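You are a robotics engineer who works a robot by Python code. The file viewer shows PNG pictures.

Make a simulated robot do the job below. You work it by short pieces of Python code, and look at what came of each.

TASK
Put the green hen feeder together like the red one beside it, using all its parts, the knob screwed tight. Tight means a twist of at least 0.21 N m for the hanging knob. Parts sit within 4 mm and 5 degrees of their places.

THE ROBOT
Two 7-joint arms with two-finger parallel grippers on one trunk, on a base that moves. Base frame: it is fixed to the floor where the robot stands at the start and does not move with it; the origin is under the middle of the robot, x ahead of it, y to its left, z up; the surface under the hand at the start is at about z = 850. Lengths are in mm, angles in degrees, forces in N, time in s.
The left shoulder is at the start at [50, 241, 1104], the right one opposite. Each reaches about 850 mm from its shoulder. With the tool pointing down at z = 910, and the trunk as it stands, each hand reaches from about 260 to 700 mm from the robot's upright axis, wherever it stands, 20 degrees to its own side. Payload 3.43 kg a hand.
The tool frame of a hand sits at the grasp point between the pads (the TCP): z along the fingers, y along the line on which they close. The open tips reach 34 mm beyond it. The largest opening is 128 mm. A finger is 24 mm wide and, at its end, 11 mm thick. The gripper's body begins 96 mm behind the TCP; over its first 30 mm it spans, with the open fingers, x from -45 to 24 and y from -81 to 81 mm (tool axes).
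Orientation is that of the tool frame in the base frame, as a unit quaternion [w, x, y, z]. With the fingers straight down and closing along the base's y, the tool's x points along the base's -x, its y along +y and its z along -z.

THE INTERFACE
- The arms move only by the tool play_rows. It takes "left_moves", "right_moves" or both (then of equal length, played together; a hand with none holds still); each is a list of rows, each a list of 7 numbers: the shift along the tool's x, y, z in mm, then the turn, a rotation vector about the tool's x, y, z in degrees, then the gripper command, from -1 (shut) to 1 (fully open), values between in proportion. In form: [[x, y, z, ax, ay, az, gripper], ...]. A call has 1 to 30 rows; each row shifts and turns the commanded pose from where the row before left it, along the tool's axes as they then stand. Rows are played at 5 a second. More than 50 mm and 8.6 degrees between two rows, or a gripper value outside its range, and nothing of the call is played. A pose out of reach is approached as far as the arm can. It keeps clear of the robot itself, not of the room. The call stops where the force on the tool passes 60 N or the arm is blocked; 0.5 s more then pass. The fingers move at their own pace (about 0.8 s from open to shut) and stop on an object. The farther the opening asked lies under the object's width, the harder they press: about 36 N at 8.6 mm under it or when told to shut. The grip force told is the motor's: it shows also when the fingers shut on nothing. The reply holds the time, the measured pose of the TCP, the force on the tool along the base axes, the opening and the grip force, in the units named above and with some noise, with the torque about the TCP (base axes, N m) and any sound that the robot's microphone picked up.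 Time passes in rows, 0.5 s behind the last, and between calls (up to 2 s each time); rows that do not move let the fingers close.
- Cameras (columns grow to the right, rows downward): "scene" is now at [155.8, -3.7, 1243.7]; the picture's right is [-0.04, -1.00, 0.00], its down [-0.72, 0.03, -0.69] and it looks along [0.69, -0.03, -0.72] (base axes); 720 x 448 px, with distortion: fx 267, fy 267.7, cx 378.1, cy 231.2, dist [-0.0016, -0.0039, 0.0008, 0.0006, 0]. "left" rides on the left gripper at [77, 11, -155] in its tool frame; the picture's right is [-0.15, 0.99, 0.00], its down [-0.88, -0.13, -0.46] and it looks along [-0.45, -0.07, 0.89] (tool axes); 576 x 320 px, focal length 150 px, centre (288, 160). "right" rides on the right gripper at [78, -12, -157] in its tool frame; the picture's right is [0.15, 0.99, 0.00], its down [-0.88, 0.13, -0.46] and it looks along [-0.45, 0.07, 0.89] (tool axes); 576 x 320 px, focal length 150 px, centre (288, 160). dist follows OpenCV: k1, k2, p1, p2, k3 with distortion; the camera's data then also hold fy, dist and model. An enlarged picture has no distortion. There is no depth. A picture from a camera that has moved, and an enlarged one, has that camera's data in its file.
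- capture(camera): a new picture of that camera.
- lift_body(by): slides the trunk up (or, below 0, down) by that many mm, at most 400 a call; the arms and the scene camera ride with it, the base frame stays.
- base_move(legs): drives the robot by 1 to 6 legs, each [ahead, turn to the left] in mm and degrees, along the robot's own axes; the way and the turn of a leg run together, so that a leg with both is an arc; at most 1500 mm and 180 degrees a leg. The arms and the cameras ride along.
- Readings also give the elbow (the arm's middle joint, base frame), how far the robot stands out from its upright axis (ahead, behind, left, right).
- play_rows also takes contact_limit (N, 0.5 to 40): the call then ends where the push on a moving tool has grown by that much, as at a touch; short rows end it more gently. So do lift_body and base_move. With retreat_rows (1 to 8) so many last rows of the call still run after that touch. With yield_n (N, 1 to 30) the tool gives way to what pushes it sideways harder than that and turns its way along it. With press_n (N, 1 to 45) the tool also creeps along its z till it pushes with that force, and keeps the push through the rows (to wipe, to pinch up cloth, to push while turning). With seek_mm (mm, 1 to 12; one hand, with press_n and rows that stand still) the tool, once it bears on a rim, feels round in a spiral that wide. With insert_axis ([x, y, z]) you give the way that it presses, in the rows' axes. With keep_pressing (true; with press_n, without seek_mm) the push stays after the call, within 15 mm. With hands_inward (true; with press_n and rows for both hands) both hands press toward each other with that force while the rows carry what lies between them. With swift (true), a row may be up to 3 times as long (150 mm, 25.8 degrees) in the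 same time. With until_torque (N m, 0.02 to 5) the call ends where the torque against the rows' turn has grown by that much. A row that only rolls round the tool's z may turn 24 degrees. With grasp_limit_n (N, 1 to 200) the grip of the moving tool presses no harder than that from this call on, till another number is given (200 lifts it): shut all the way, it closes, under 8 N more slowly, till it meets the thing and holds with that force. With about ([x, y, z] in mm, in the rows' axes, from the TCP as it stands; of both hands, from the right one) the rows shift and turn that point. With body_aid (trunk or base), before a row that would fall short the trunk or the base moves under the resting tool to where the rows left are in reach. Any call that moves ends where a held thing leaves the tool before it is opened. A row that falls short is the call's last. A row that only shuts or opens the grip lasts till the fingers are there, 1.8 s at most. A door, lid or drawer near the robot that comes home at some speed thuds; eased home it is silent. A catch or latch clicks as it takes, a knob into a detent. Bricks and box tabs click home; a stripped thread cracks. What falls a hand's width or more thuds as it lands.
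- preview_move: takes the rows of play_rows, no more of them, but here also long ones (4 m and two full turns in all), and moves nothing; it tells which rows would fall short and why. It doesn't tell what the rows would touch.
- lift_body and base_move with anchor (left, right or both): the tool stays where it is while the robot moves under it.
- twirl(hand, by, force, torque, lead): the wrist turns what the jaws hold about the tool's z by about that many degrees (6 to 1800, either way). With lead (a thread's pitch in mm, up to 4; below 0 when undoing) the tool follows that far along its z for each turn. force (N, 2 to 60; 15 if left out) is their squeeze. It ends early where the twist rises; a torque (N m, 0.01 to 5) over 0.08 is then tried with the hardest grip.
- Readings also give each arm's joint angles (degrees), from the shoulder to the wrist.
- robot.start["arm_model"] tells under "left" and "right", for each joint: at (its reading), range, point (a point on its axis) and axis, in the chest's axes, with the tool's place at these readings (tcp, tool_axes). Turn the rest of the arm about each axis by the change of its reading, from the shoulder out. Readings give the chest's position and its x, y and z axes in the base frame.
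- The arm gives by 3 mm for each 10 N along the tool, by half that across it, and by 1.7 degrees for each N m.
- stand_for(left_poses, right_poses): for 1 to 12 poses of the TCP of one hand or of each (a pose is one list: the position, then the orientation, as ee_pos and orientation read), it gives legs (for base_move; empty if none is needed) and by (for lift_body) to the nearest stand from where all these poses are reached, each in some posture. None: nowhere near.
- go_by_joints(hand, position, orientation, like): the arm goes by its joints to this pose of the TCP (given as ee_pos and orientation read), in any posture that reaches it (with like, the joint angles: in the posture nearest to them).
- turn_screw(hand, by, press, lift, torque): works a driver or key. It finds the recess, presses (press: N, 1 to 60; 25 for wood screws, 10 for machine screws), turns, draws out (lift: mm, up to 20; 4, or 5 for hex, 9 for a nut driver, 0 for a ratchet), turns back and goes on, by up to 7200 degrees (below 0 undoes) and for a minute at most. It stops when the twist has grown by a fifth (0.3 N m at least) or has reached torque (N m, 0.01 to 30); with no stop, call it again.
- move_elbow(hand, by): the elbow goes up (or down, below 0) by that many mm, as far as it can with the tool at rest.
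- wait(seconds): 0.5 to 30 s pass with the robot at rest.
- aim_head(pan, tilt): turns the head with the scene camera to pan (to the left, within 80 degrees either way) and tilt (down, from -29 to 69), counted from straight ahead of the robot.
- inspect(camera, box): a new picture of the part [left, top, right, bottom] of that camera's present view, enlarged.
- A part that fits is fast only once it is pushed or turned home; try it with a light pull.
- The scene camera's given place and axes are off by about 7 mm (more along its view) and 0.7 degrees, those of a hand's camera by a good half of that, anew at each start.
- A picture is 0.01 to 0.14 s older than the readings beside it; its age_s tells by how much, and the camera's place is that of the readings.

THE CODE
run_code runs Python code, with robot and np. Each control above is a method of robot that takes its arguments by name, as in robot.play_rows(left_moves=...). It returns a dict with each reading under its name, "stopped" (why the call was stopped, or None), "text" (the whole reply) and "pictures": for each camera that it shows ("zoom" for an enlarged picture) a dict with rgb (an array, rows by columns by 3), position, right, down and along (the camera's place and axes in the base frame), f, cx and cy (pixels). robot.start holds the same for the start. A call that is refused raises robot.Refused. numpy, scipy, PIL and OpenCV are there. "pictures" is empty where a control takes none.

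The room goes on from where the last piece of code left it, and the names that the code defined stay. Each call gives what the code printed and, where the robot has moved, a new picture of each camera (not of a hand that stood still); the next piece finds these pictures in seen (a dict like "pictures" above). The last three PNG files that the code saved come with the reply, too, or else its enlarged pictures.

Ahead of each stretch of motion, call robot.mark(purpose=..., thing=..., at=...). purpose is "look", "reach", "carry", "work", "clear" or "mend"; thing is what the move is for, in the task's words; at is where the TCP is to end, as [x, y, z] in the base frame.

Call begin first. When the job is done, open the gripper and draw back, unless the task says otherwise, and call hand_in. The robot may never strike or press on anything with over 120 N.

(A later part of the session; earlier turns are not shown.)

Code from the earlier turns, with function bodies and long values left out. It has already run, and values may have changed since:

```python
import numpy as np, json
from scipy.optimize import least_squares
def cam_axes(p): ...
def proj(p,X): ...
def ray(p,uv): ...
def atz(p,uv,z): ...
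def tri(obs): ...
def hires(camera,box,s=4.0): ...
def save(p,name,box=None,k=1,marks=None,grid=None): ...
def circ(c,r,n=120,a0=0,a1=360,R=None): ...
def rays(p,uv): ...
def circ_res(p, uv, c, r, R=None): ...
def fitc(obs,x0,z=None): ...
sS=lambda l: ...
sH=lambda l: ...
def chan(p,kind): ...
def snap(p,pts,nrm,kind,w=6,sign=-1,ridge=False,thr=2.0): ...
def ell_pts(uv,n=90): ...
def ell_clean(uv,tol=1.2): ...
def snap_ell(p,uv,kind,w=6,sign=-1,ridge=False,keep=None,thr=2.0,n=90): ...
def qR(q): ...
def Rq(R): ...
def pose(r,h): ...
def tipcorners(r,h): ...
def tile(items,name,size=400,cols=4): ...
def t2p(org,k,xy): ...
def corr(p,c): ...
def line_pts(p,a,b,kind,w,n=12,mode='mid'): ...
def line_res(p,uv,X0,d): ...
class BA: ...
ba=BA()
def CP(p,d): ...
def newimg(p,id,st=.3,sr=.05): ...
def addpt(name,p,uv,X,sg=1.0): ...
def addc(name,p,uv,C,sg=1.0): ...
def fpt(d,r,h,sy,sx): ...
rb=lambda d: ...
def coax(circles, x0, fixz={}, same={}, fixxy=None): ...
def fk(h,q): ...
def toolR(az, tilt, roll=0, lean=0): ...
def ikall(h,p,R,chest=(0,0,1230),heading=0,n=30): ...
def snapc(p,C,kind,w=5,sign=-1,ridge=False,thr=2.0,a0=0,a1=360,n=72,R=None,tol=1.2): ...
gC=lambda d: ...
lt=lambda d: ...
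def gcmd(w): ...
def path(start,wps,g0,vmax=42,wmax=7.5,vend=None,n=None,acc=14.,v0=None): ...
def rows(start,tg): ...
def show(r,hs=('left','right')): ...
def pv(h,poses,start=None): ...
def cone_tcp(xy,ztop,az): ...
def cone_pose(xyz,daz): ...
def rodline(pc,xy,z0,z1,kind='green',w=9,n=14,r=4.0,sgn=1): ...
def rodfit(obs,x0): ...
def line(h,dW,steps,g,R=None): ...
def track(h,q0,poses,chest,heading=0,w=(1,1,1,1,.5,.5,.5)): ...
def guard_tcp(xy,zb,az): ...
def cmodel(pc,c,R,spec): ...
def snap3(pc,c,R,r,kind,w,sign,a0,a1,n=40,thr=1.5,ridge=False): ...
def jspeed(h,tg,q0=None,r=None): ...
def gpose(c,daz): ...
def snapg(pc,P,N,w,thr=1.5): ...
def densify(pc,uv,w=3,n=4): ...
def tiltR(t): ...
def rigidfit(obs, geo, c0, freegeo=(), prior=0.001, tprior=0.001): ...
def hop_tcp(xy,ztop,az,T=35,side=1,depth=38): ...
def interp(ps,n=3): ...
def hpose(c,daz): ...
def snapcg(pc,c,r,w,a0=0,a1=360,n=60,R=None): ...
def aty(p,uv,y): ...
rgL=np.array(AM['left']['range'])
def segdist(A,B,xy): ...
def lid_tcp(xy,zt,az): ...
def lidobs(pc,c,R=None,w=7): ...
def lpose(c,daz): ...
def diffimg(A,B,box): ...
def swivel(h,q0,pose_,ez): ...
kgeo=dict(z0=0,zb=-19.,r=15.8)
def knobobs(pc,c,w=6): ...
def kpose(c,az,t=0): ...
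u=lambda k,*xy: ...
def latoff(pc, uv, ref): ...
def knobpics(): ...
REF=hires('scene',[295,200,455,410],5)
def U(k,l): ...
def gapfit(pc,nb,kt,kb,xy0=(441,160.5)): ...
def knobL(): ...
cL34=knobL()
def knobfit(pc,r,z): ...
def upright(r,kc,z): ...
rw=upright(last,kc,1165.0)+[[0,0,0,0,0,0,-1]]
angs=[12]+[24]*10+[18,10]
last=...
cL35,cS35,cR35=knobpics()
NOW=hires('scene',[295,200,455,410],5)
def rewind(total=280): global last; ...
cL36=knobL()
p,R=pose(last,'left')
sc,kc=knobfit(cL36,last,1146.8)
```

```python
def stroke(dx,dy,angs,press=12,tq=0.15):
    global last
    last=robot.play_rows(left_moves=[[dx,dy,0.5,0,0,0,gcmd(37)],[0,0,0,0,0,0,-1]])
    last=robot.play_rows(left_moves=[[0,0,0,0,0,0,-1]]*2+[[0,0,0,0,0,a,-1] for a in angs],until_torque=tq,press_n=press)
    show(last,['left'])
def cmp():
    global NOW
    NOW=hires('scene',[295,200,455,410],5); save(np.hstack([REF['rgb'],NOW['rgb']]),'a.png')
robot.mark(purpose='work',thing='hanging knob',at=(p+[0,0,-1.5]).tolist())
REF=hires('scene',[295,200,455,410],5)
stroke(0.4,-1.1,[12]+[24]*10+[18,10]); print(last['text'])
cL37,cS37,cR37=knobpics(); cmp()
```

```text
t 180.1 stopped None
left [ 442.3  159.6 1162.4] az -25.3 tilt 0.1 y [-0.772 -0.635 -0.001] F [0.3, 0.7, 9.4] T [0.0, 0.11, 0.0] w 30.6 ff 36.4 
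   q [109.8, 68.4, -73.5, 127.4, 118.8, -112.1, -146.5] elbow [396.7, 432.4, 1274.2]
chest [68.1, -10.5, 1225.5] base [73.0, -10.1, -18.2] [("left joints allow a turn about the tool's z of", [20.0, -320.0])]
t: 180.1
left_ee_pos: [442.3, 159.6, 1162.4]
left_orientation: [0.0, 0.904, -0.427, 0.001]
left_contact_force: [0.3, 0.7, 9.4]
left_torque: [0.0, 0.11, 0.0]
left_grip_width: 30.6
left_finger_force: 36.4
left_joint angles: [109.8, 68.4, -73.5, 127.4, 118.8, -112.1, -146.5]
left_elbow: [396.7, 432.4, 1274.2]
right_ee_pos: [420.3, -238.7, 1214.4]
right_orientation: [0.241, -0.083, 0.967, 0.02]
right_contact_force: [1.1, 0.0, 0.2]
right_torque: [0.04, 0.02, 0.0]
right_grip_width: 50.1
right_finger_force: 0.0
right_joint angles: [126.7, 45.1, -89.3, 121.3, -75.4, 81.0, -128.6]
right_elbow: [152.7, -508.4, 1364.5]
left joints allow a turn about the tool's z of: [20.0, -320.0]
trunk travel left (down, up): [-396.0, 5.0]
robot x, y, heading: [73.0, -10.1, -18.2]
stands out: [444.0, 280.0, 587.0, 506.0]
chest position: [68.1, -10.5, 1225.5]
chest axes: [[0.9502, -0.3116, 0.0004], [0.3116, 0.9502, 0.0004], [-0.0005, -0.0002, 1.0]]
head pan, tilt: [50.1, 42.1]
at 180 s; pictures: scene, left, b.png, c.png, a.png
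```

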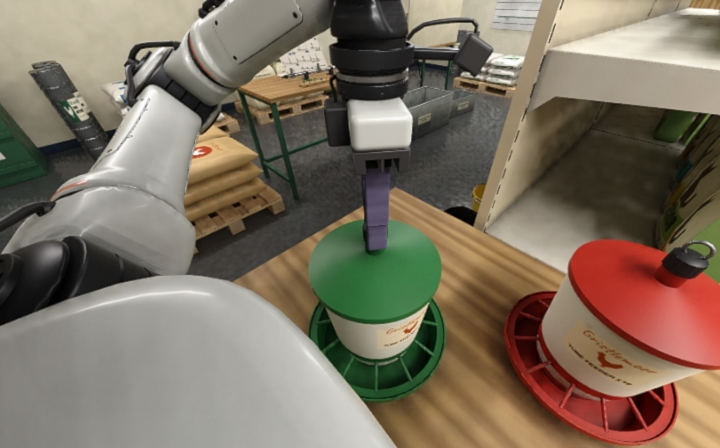

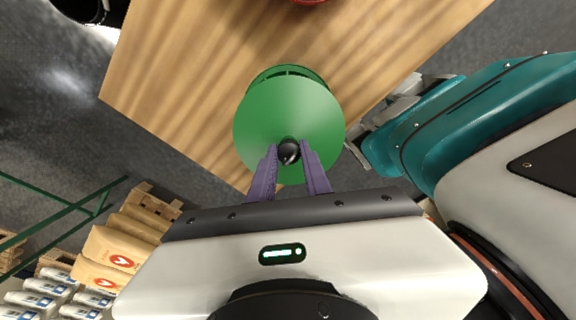

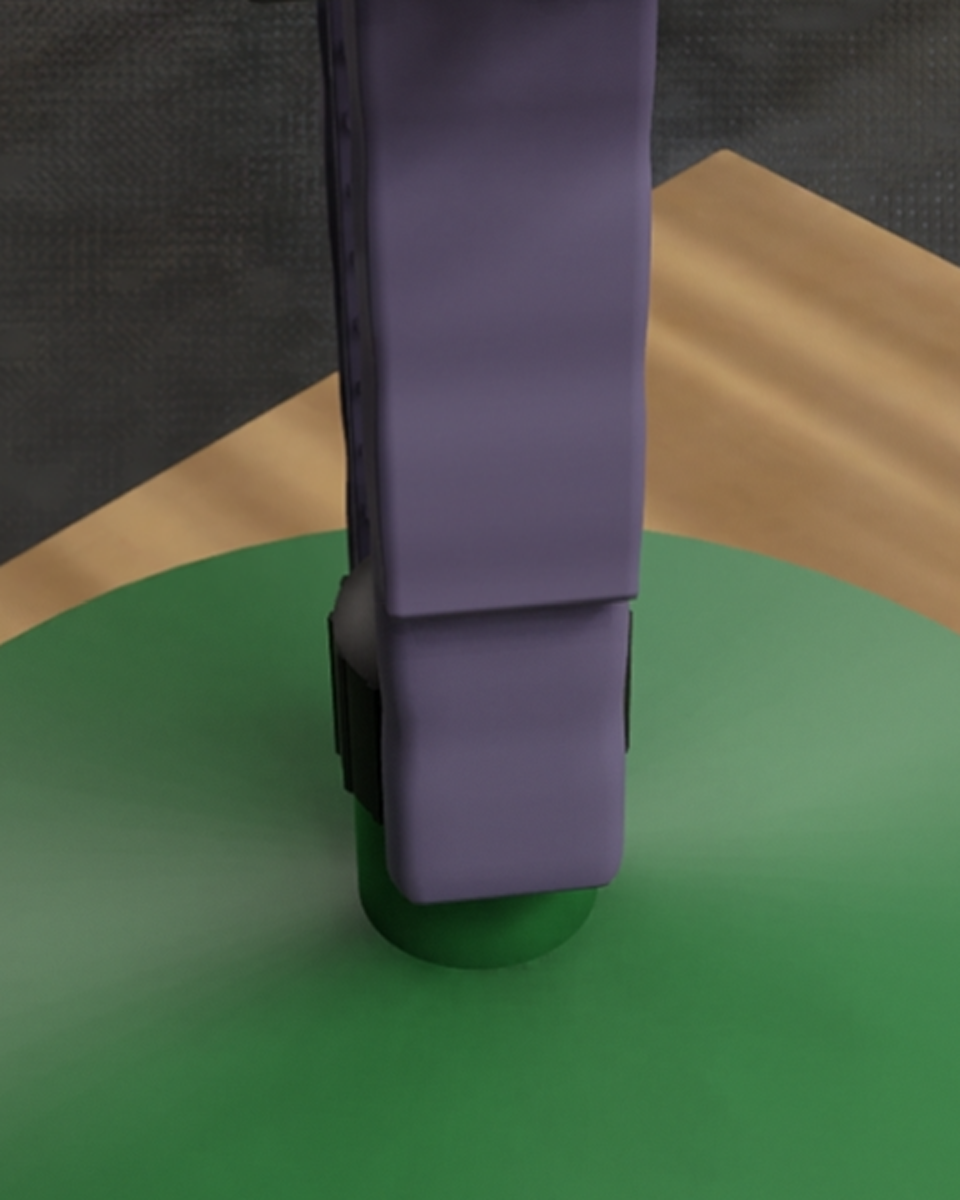

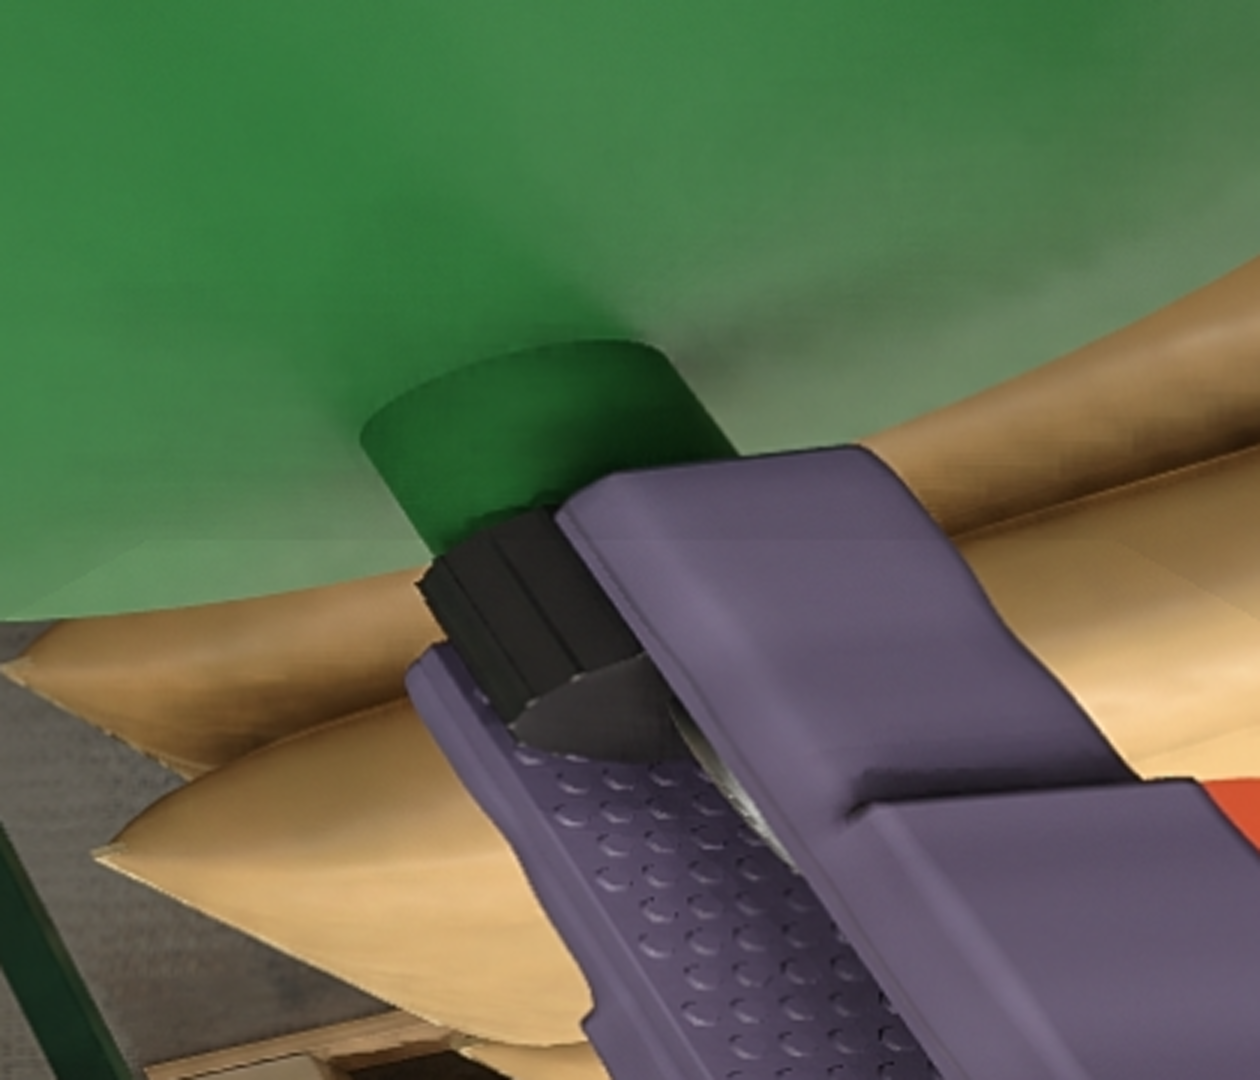

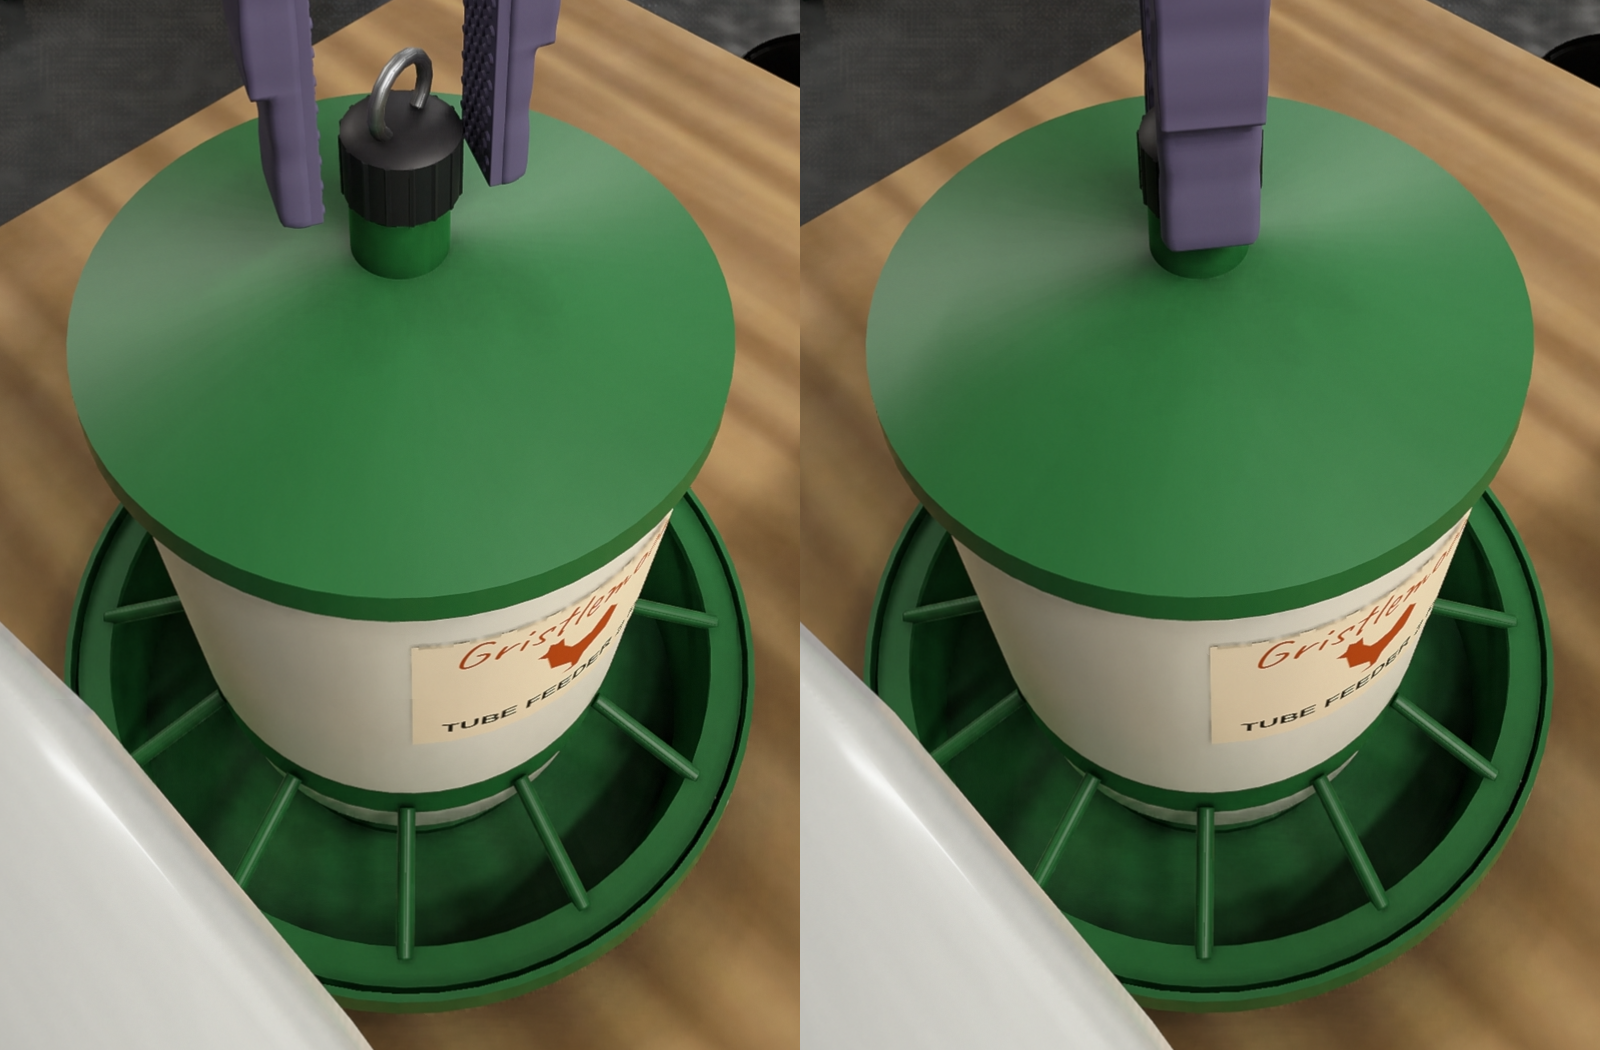

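```python
gapfit(cR37,[(360,438),(400,398),(480,362),(580,340),(645,343)],[(511,725),(530,704),(578,677),(640,655),(590,760)],[(419,583),(440,558),(490,529),(550,507)])
p,R=pose(last,'left')
robot.mark(purpose='work',thing='hanging knob',at=(p+[0,0,-.7]).tolist())
angs=[12]+[24]*10+[18,10]
last=robot.play_rows(left_moves=[[0,0,-2.5,0,0,0,-1],[0,0,0,0,0,0,gcmd(44)]]+[[0,0,0,0,0,-a,gcmd(44)] for a in angs]); show(last,['left'])
cL38=knobL(); p,R=pose(last,'left'); sc,kc=knobfit(cL38,last,1145.8); d_=R.T@(kc-p); print(sc,kc,d_)
save(cL38,'a.png',k=2.5,marks=[(proj(cL38,circ(kc,16.2,40)),(255,0,0))])
```

```text
{'nb': [-0.39, 1105.23], 'kt': [-1.61, 1146.11], 'kb': [-1.43, 1126.29]} kb-nb 21.06 kt-nb 40.88
t 183.7 stopped None
left [ 441.5  160.8 1160.6] az 114.7 tilt 0.1 y [-0.759  0.651  0.002] F [-0.1, -0.8, -0.1] T [-0.02, 0.01, 0.02] w 43.6 ff 0.0 
   q [132.2, 68.9, -98.7, 127.7, 121.2, -104.9, 129.3] elbow [374.7, 436.6, 1308.8]
chest [68.5, -10.3, 1225.1] base [73.0, -10.1, -18.2] [("left joints allow a turn about the tool's z of", [300.0, -40.0])]
39 [ 440.9  161.2 1145.8] [ 0.   0.7 14.8]
at 184 s; pictures: scene, left, a.png
```

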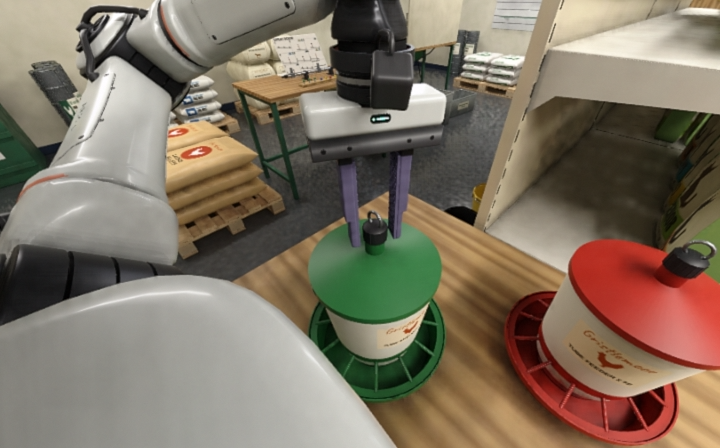

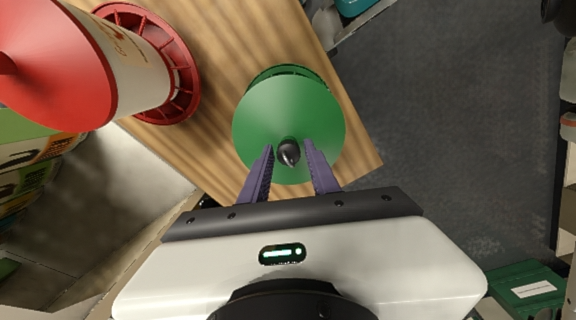

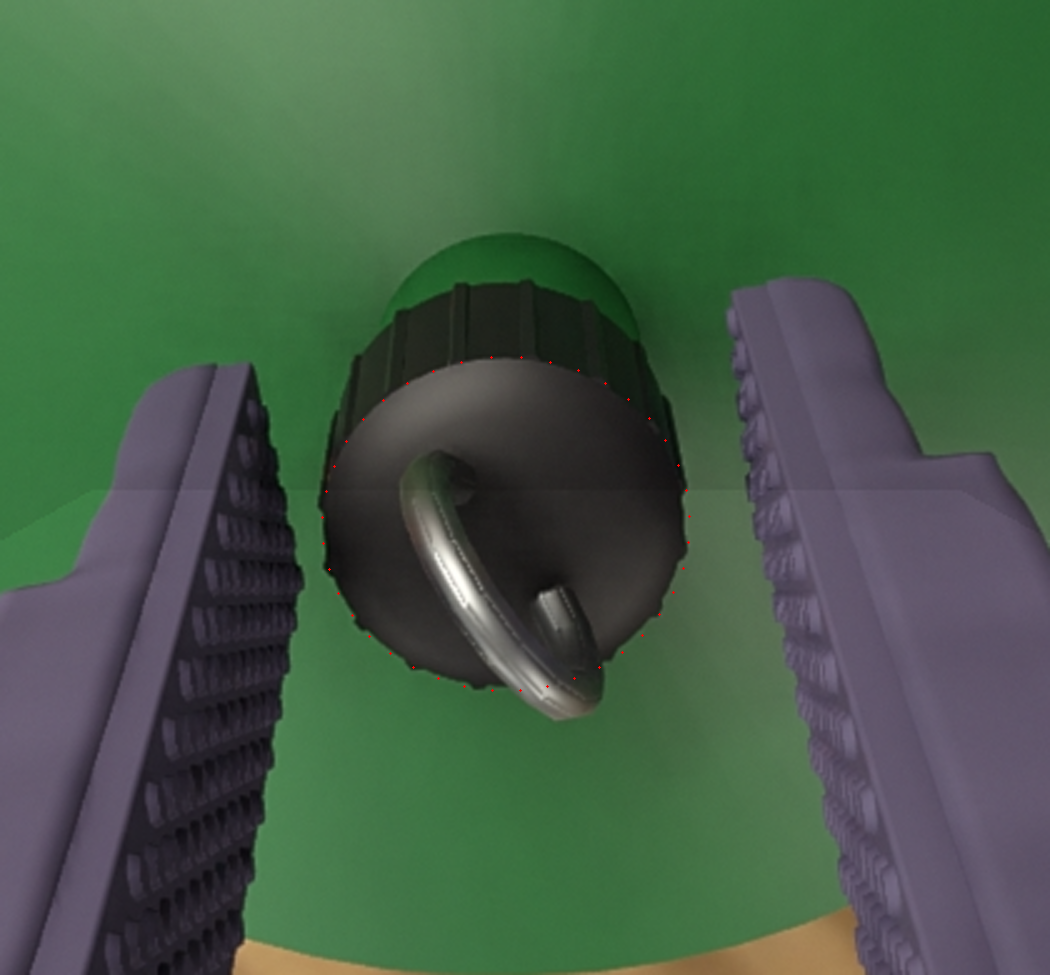

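```python
REF=hires('scene',[295,200,455,410],5)
last=robot.play_rows(left_moves=[[0,0,-0.5,0,0,0,-1],[0,0,0,0,0,0,-1]]); p0,R0s=pose(last,'left')
last=robot.play_rows(left_moves=[[0,0,0,0,0,0,-1]]*2+[[0,0,0,0,0,10,-1]]*28,until_torque=0.15,press_n=15); show(last,['left'])
p,R=pose(last,'left'); print('turned',np.degrees(np.arctan2((R0s.T@R)[1,0],(R0s.T@R)[0,0]))%360)
cL39,cS39,cR39=knobpics(); cmp()
```

```text
t 191.2 stopped None
left [ 441.9  160.5 1160.4] az -59.0 tilt 0.4 y [-0.772 -0.635  0.001] F [1.7, 0.3, 14.0] T [-0.17, 0.0, 0.1] w 30.3 ff 35.9 
   q [97.8, 67.1, -60.2, 127.9, 117.2, -115.8, -144.4] elbow [406.1, 428.3, 1254.7]
chest [68.0, -10.7, 1225.2] base [73.0, -10.1, -18.2] [("left joints allow a turn about the tool's z of", [20.0, -320.0])]
turned 279.95680174579826
at 191 s; pictures: scene, left, b.png, c.png, a.png
```

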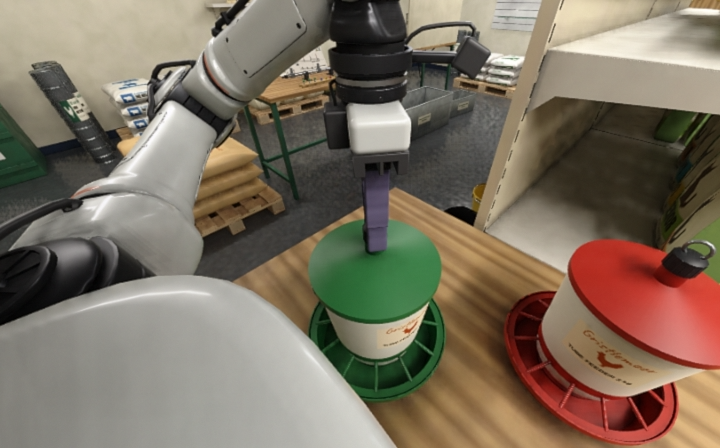

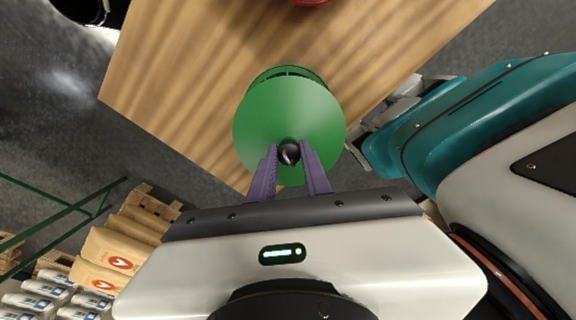

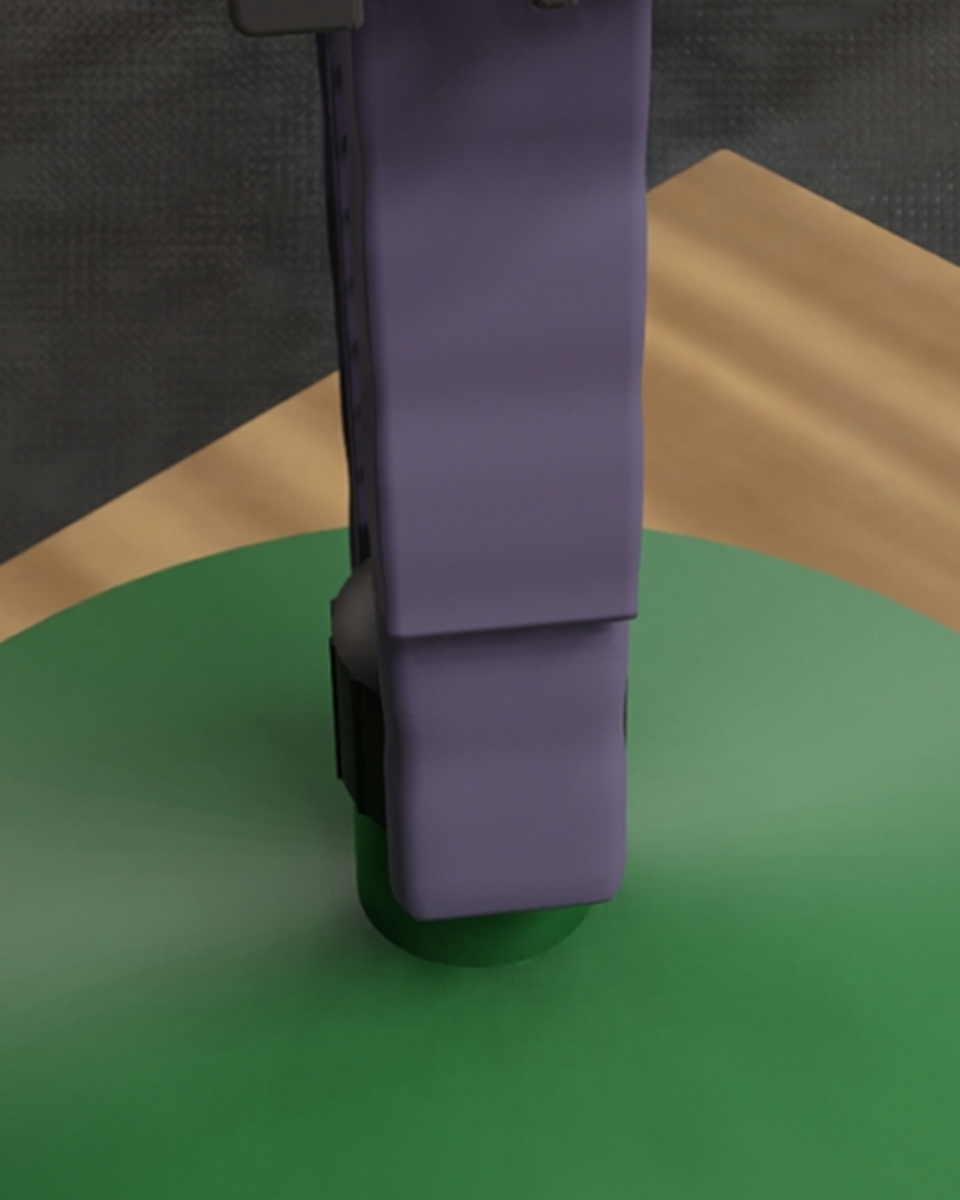

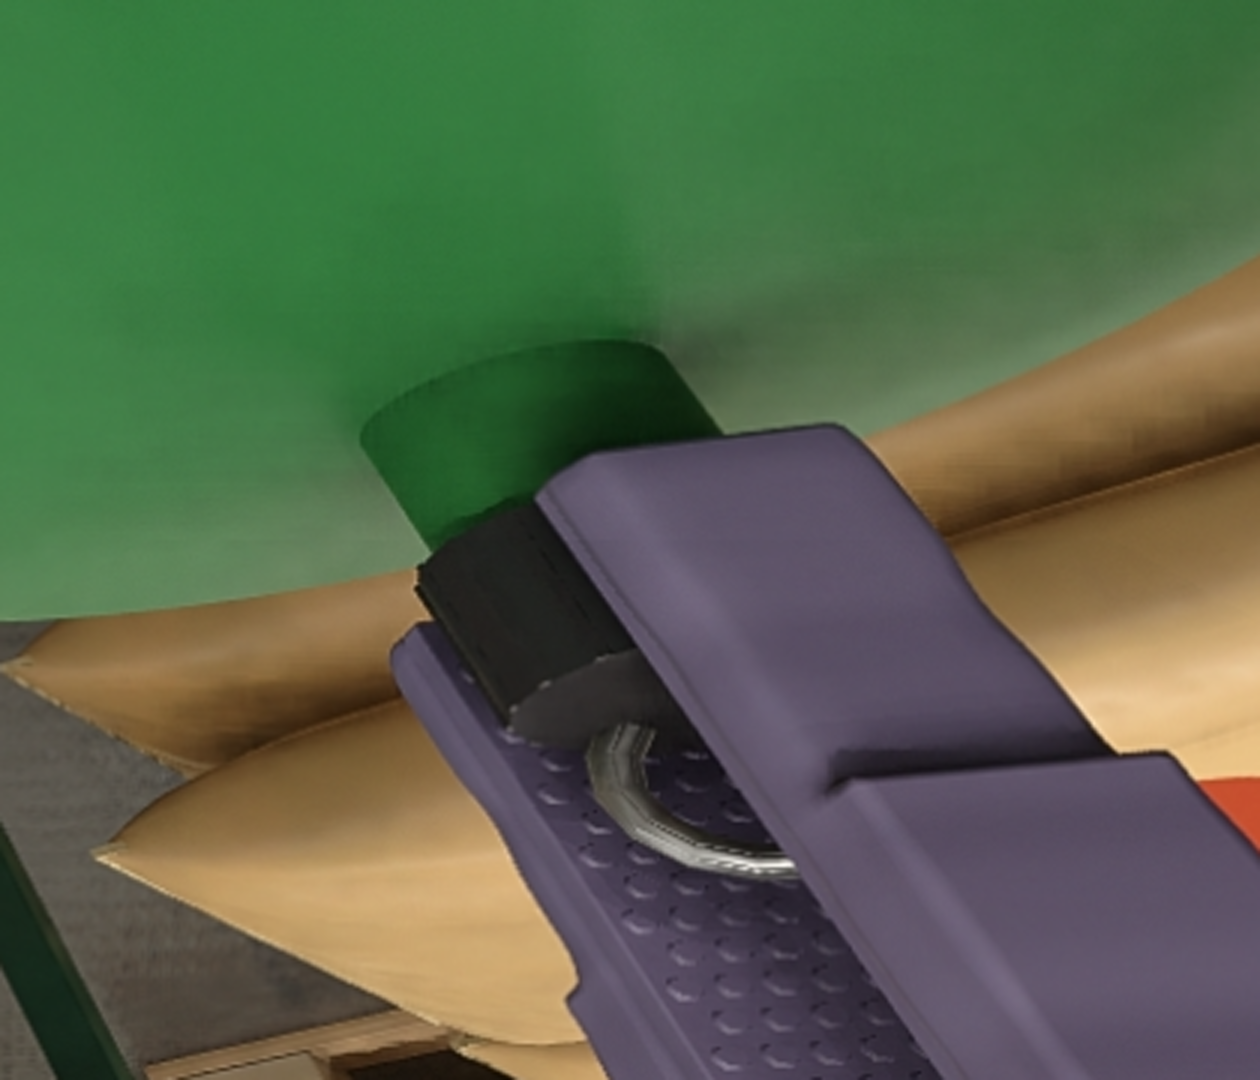

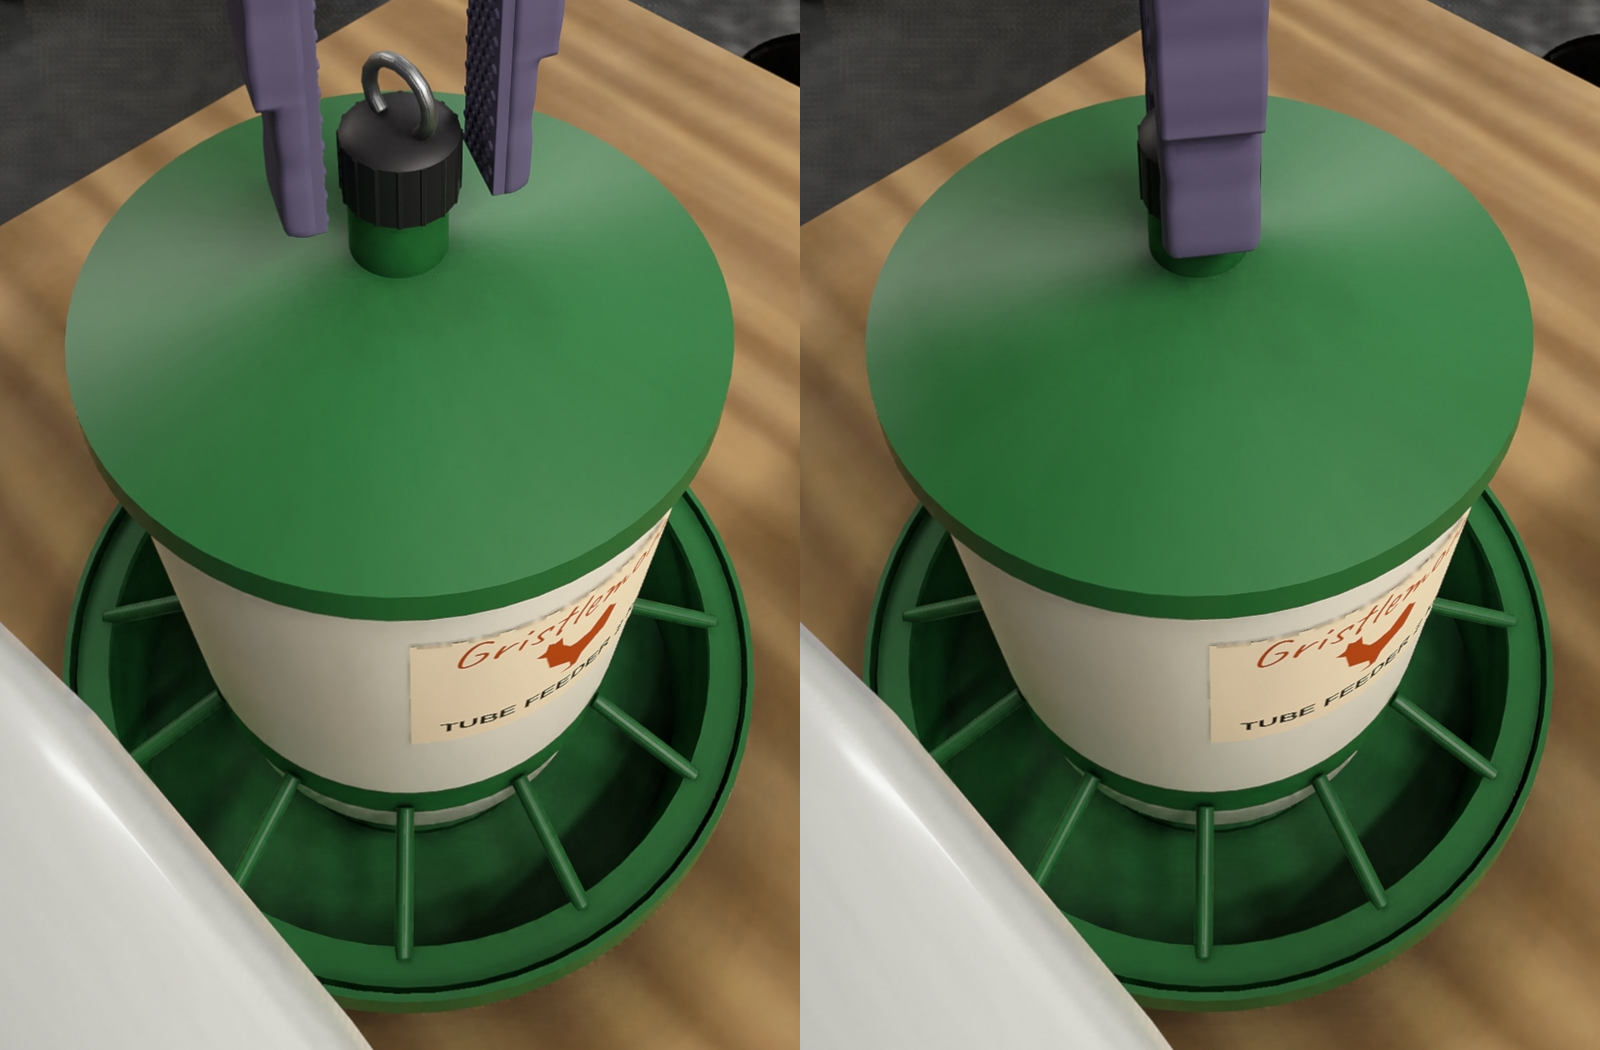

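```python
L,S,Rr=knobpics()
print(np.round(rgL,1))
```

```text
[[ -66.  170.]
 [ -23.  147.]
 [-147.  147.]
 [   2.  144.]
 [-164.  164.]
 [-115.  115.]
 [-172.  172.]]
at 191 s; pictures: a.png, b.png, c.png
```

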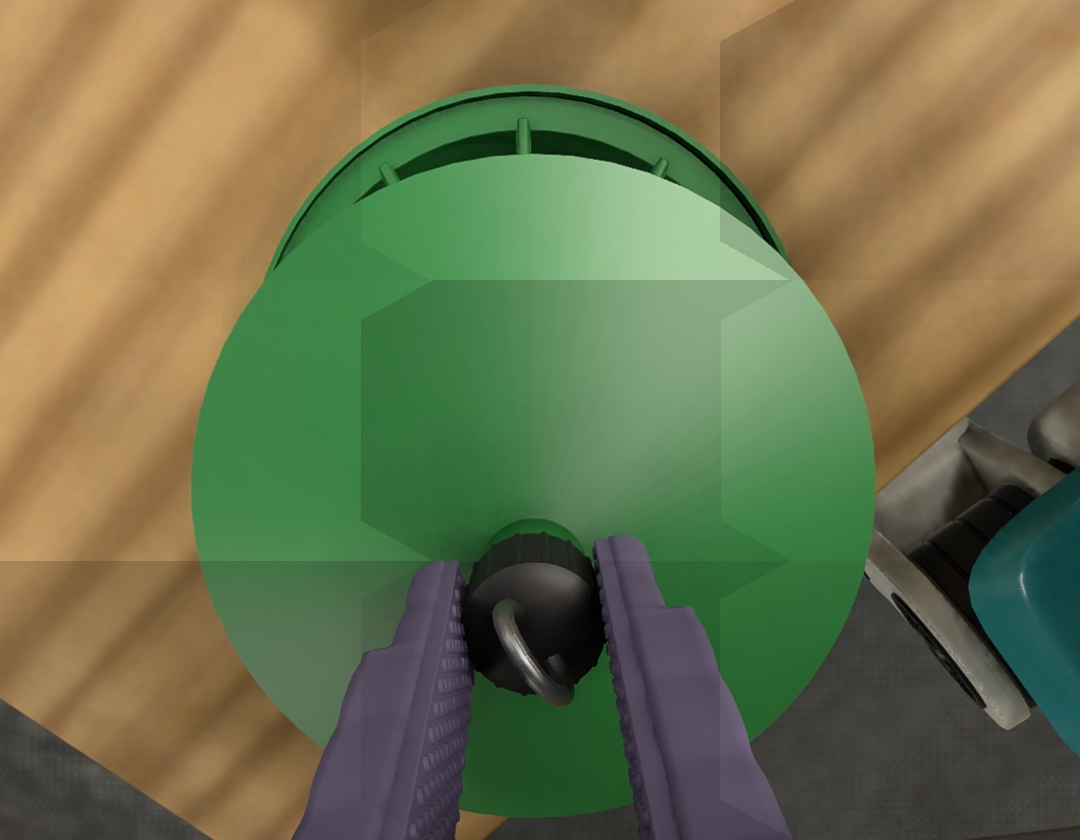

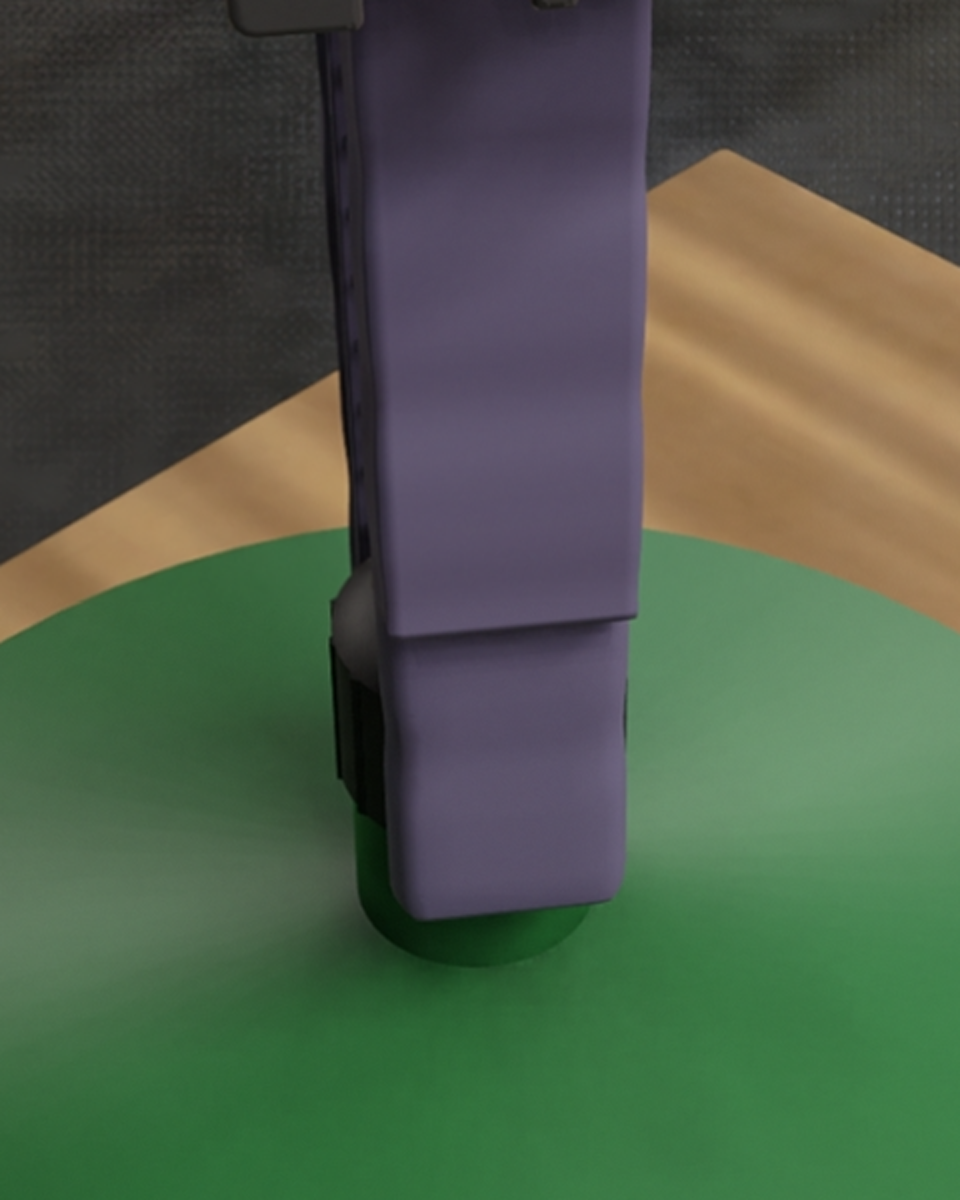

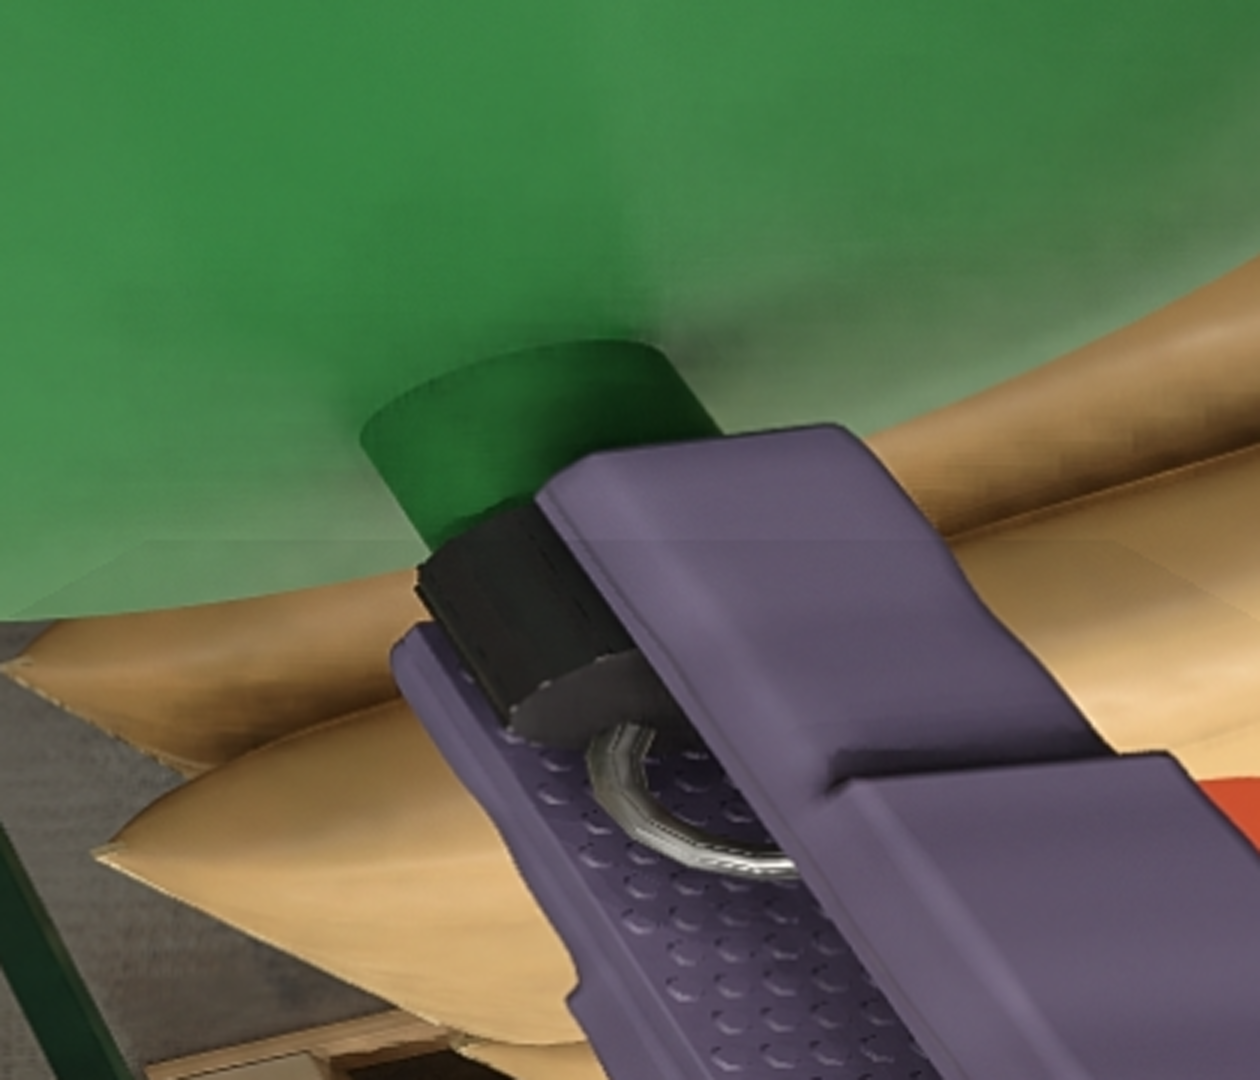

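```python
robot.mark(purpose='work',thing='hanging knob',at=[441.5,160.7,1160.4])
g=gcmd(44)
mv=[[0,0,-4.2,0,0,0,-1],[0,0,0,0,0,0,g]]+[[0,0,0,0,0,-a,g] for a in [12]+[24]*7+[20,12]]
last=robot.play_rows(left_moves=mv); show(last,['left'])
print(last["left joints allow a turn about the tool's z of"])
pc=knobL(); print(knobfit(pc,last,1144.5)); save(pc,'b.png',k=2)
cmp()
```

```text
t 194.4 stopped None
left [ 440.2  160.3 1157.5] az -9.4 tilt 0.1 y [0.322 0.947 0.   ] F [0.1, 0.8, 0.5] T [-0.02, -0.01, -0.01] w 44.6 ff 0.1 
   q [118.7, 69.4, -84.1, 128.2, 119.2, -108.5, 63.6] elbow [383.9, 435.5, 1288.3]
chest [68.5, -10.4, 1225.7] base [73.0, -10.1, -18.2] [("left joints allow a turn about the tool's z of", [240.0, -110.0])]
[240.0, -110.0]
(np.int64(49), array([ 441.7,  162. , 1144.5]))
at 194 s; pictures: scene, left, b.png, a.png
```

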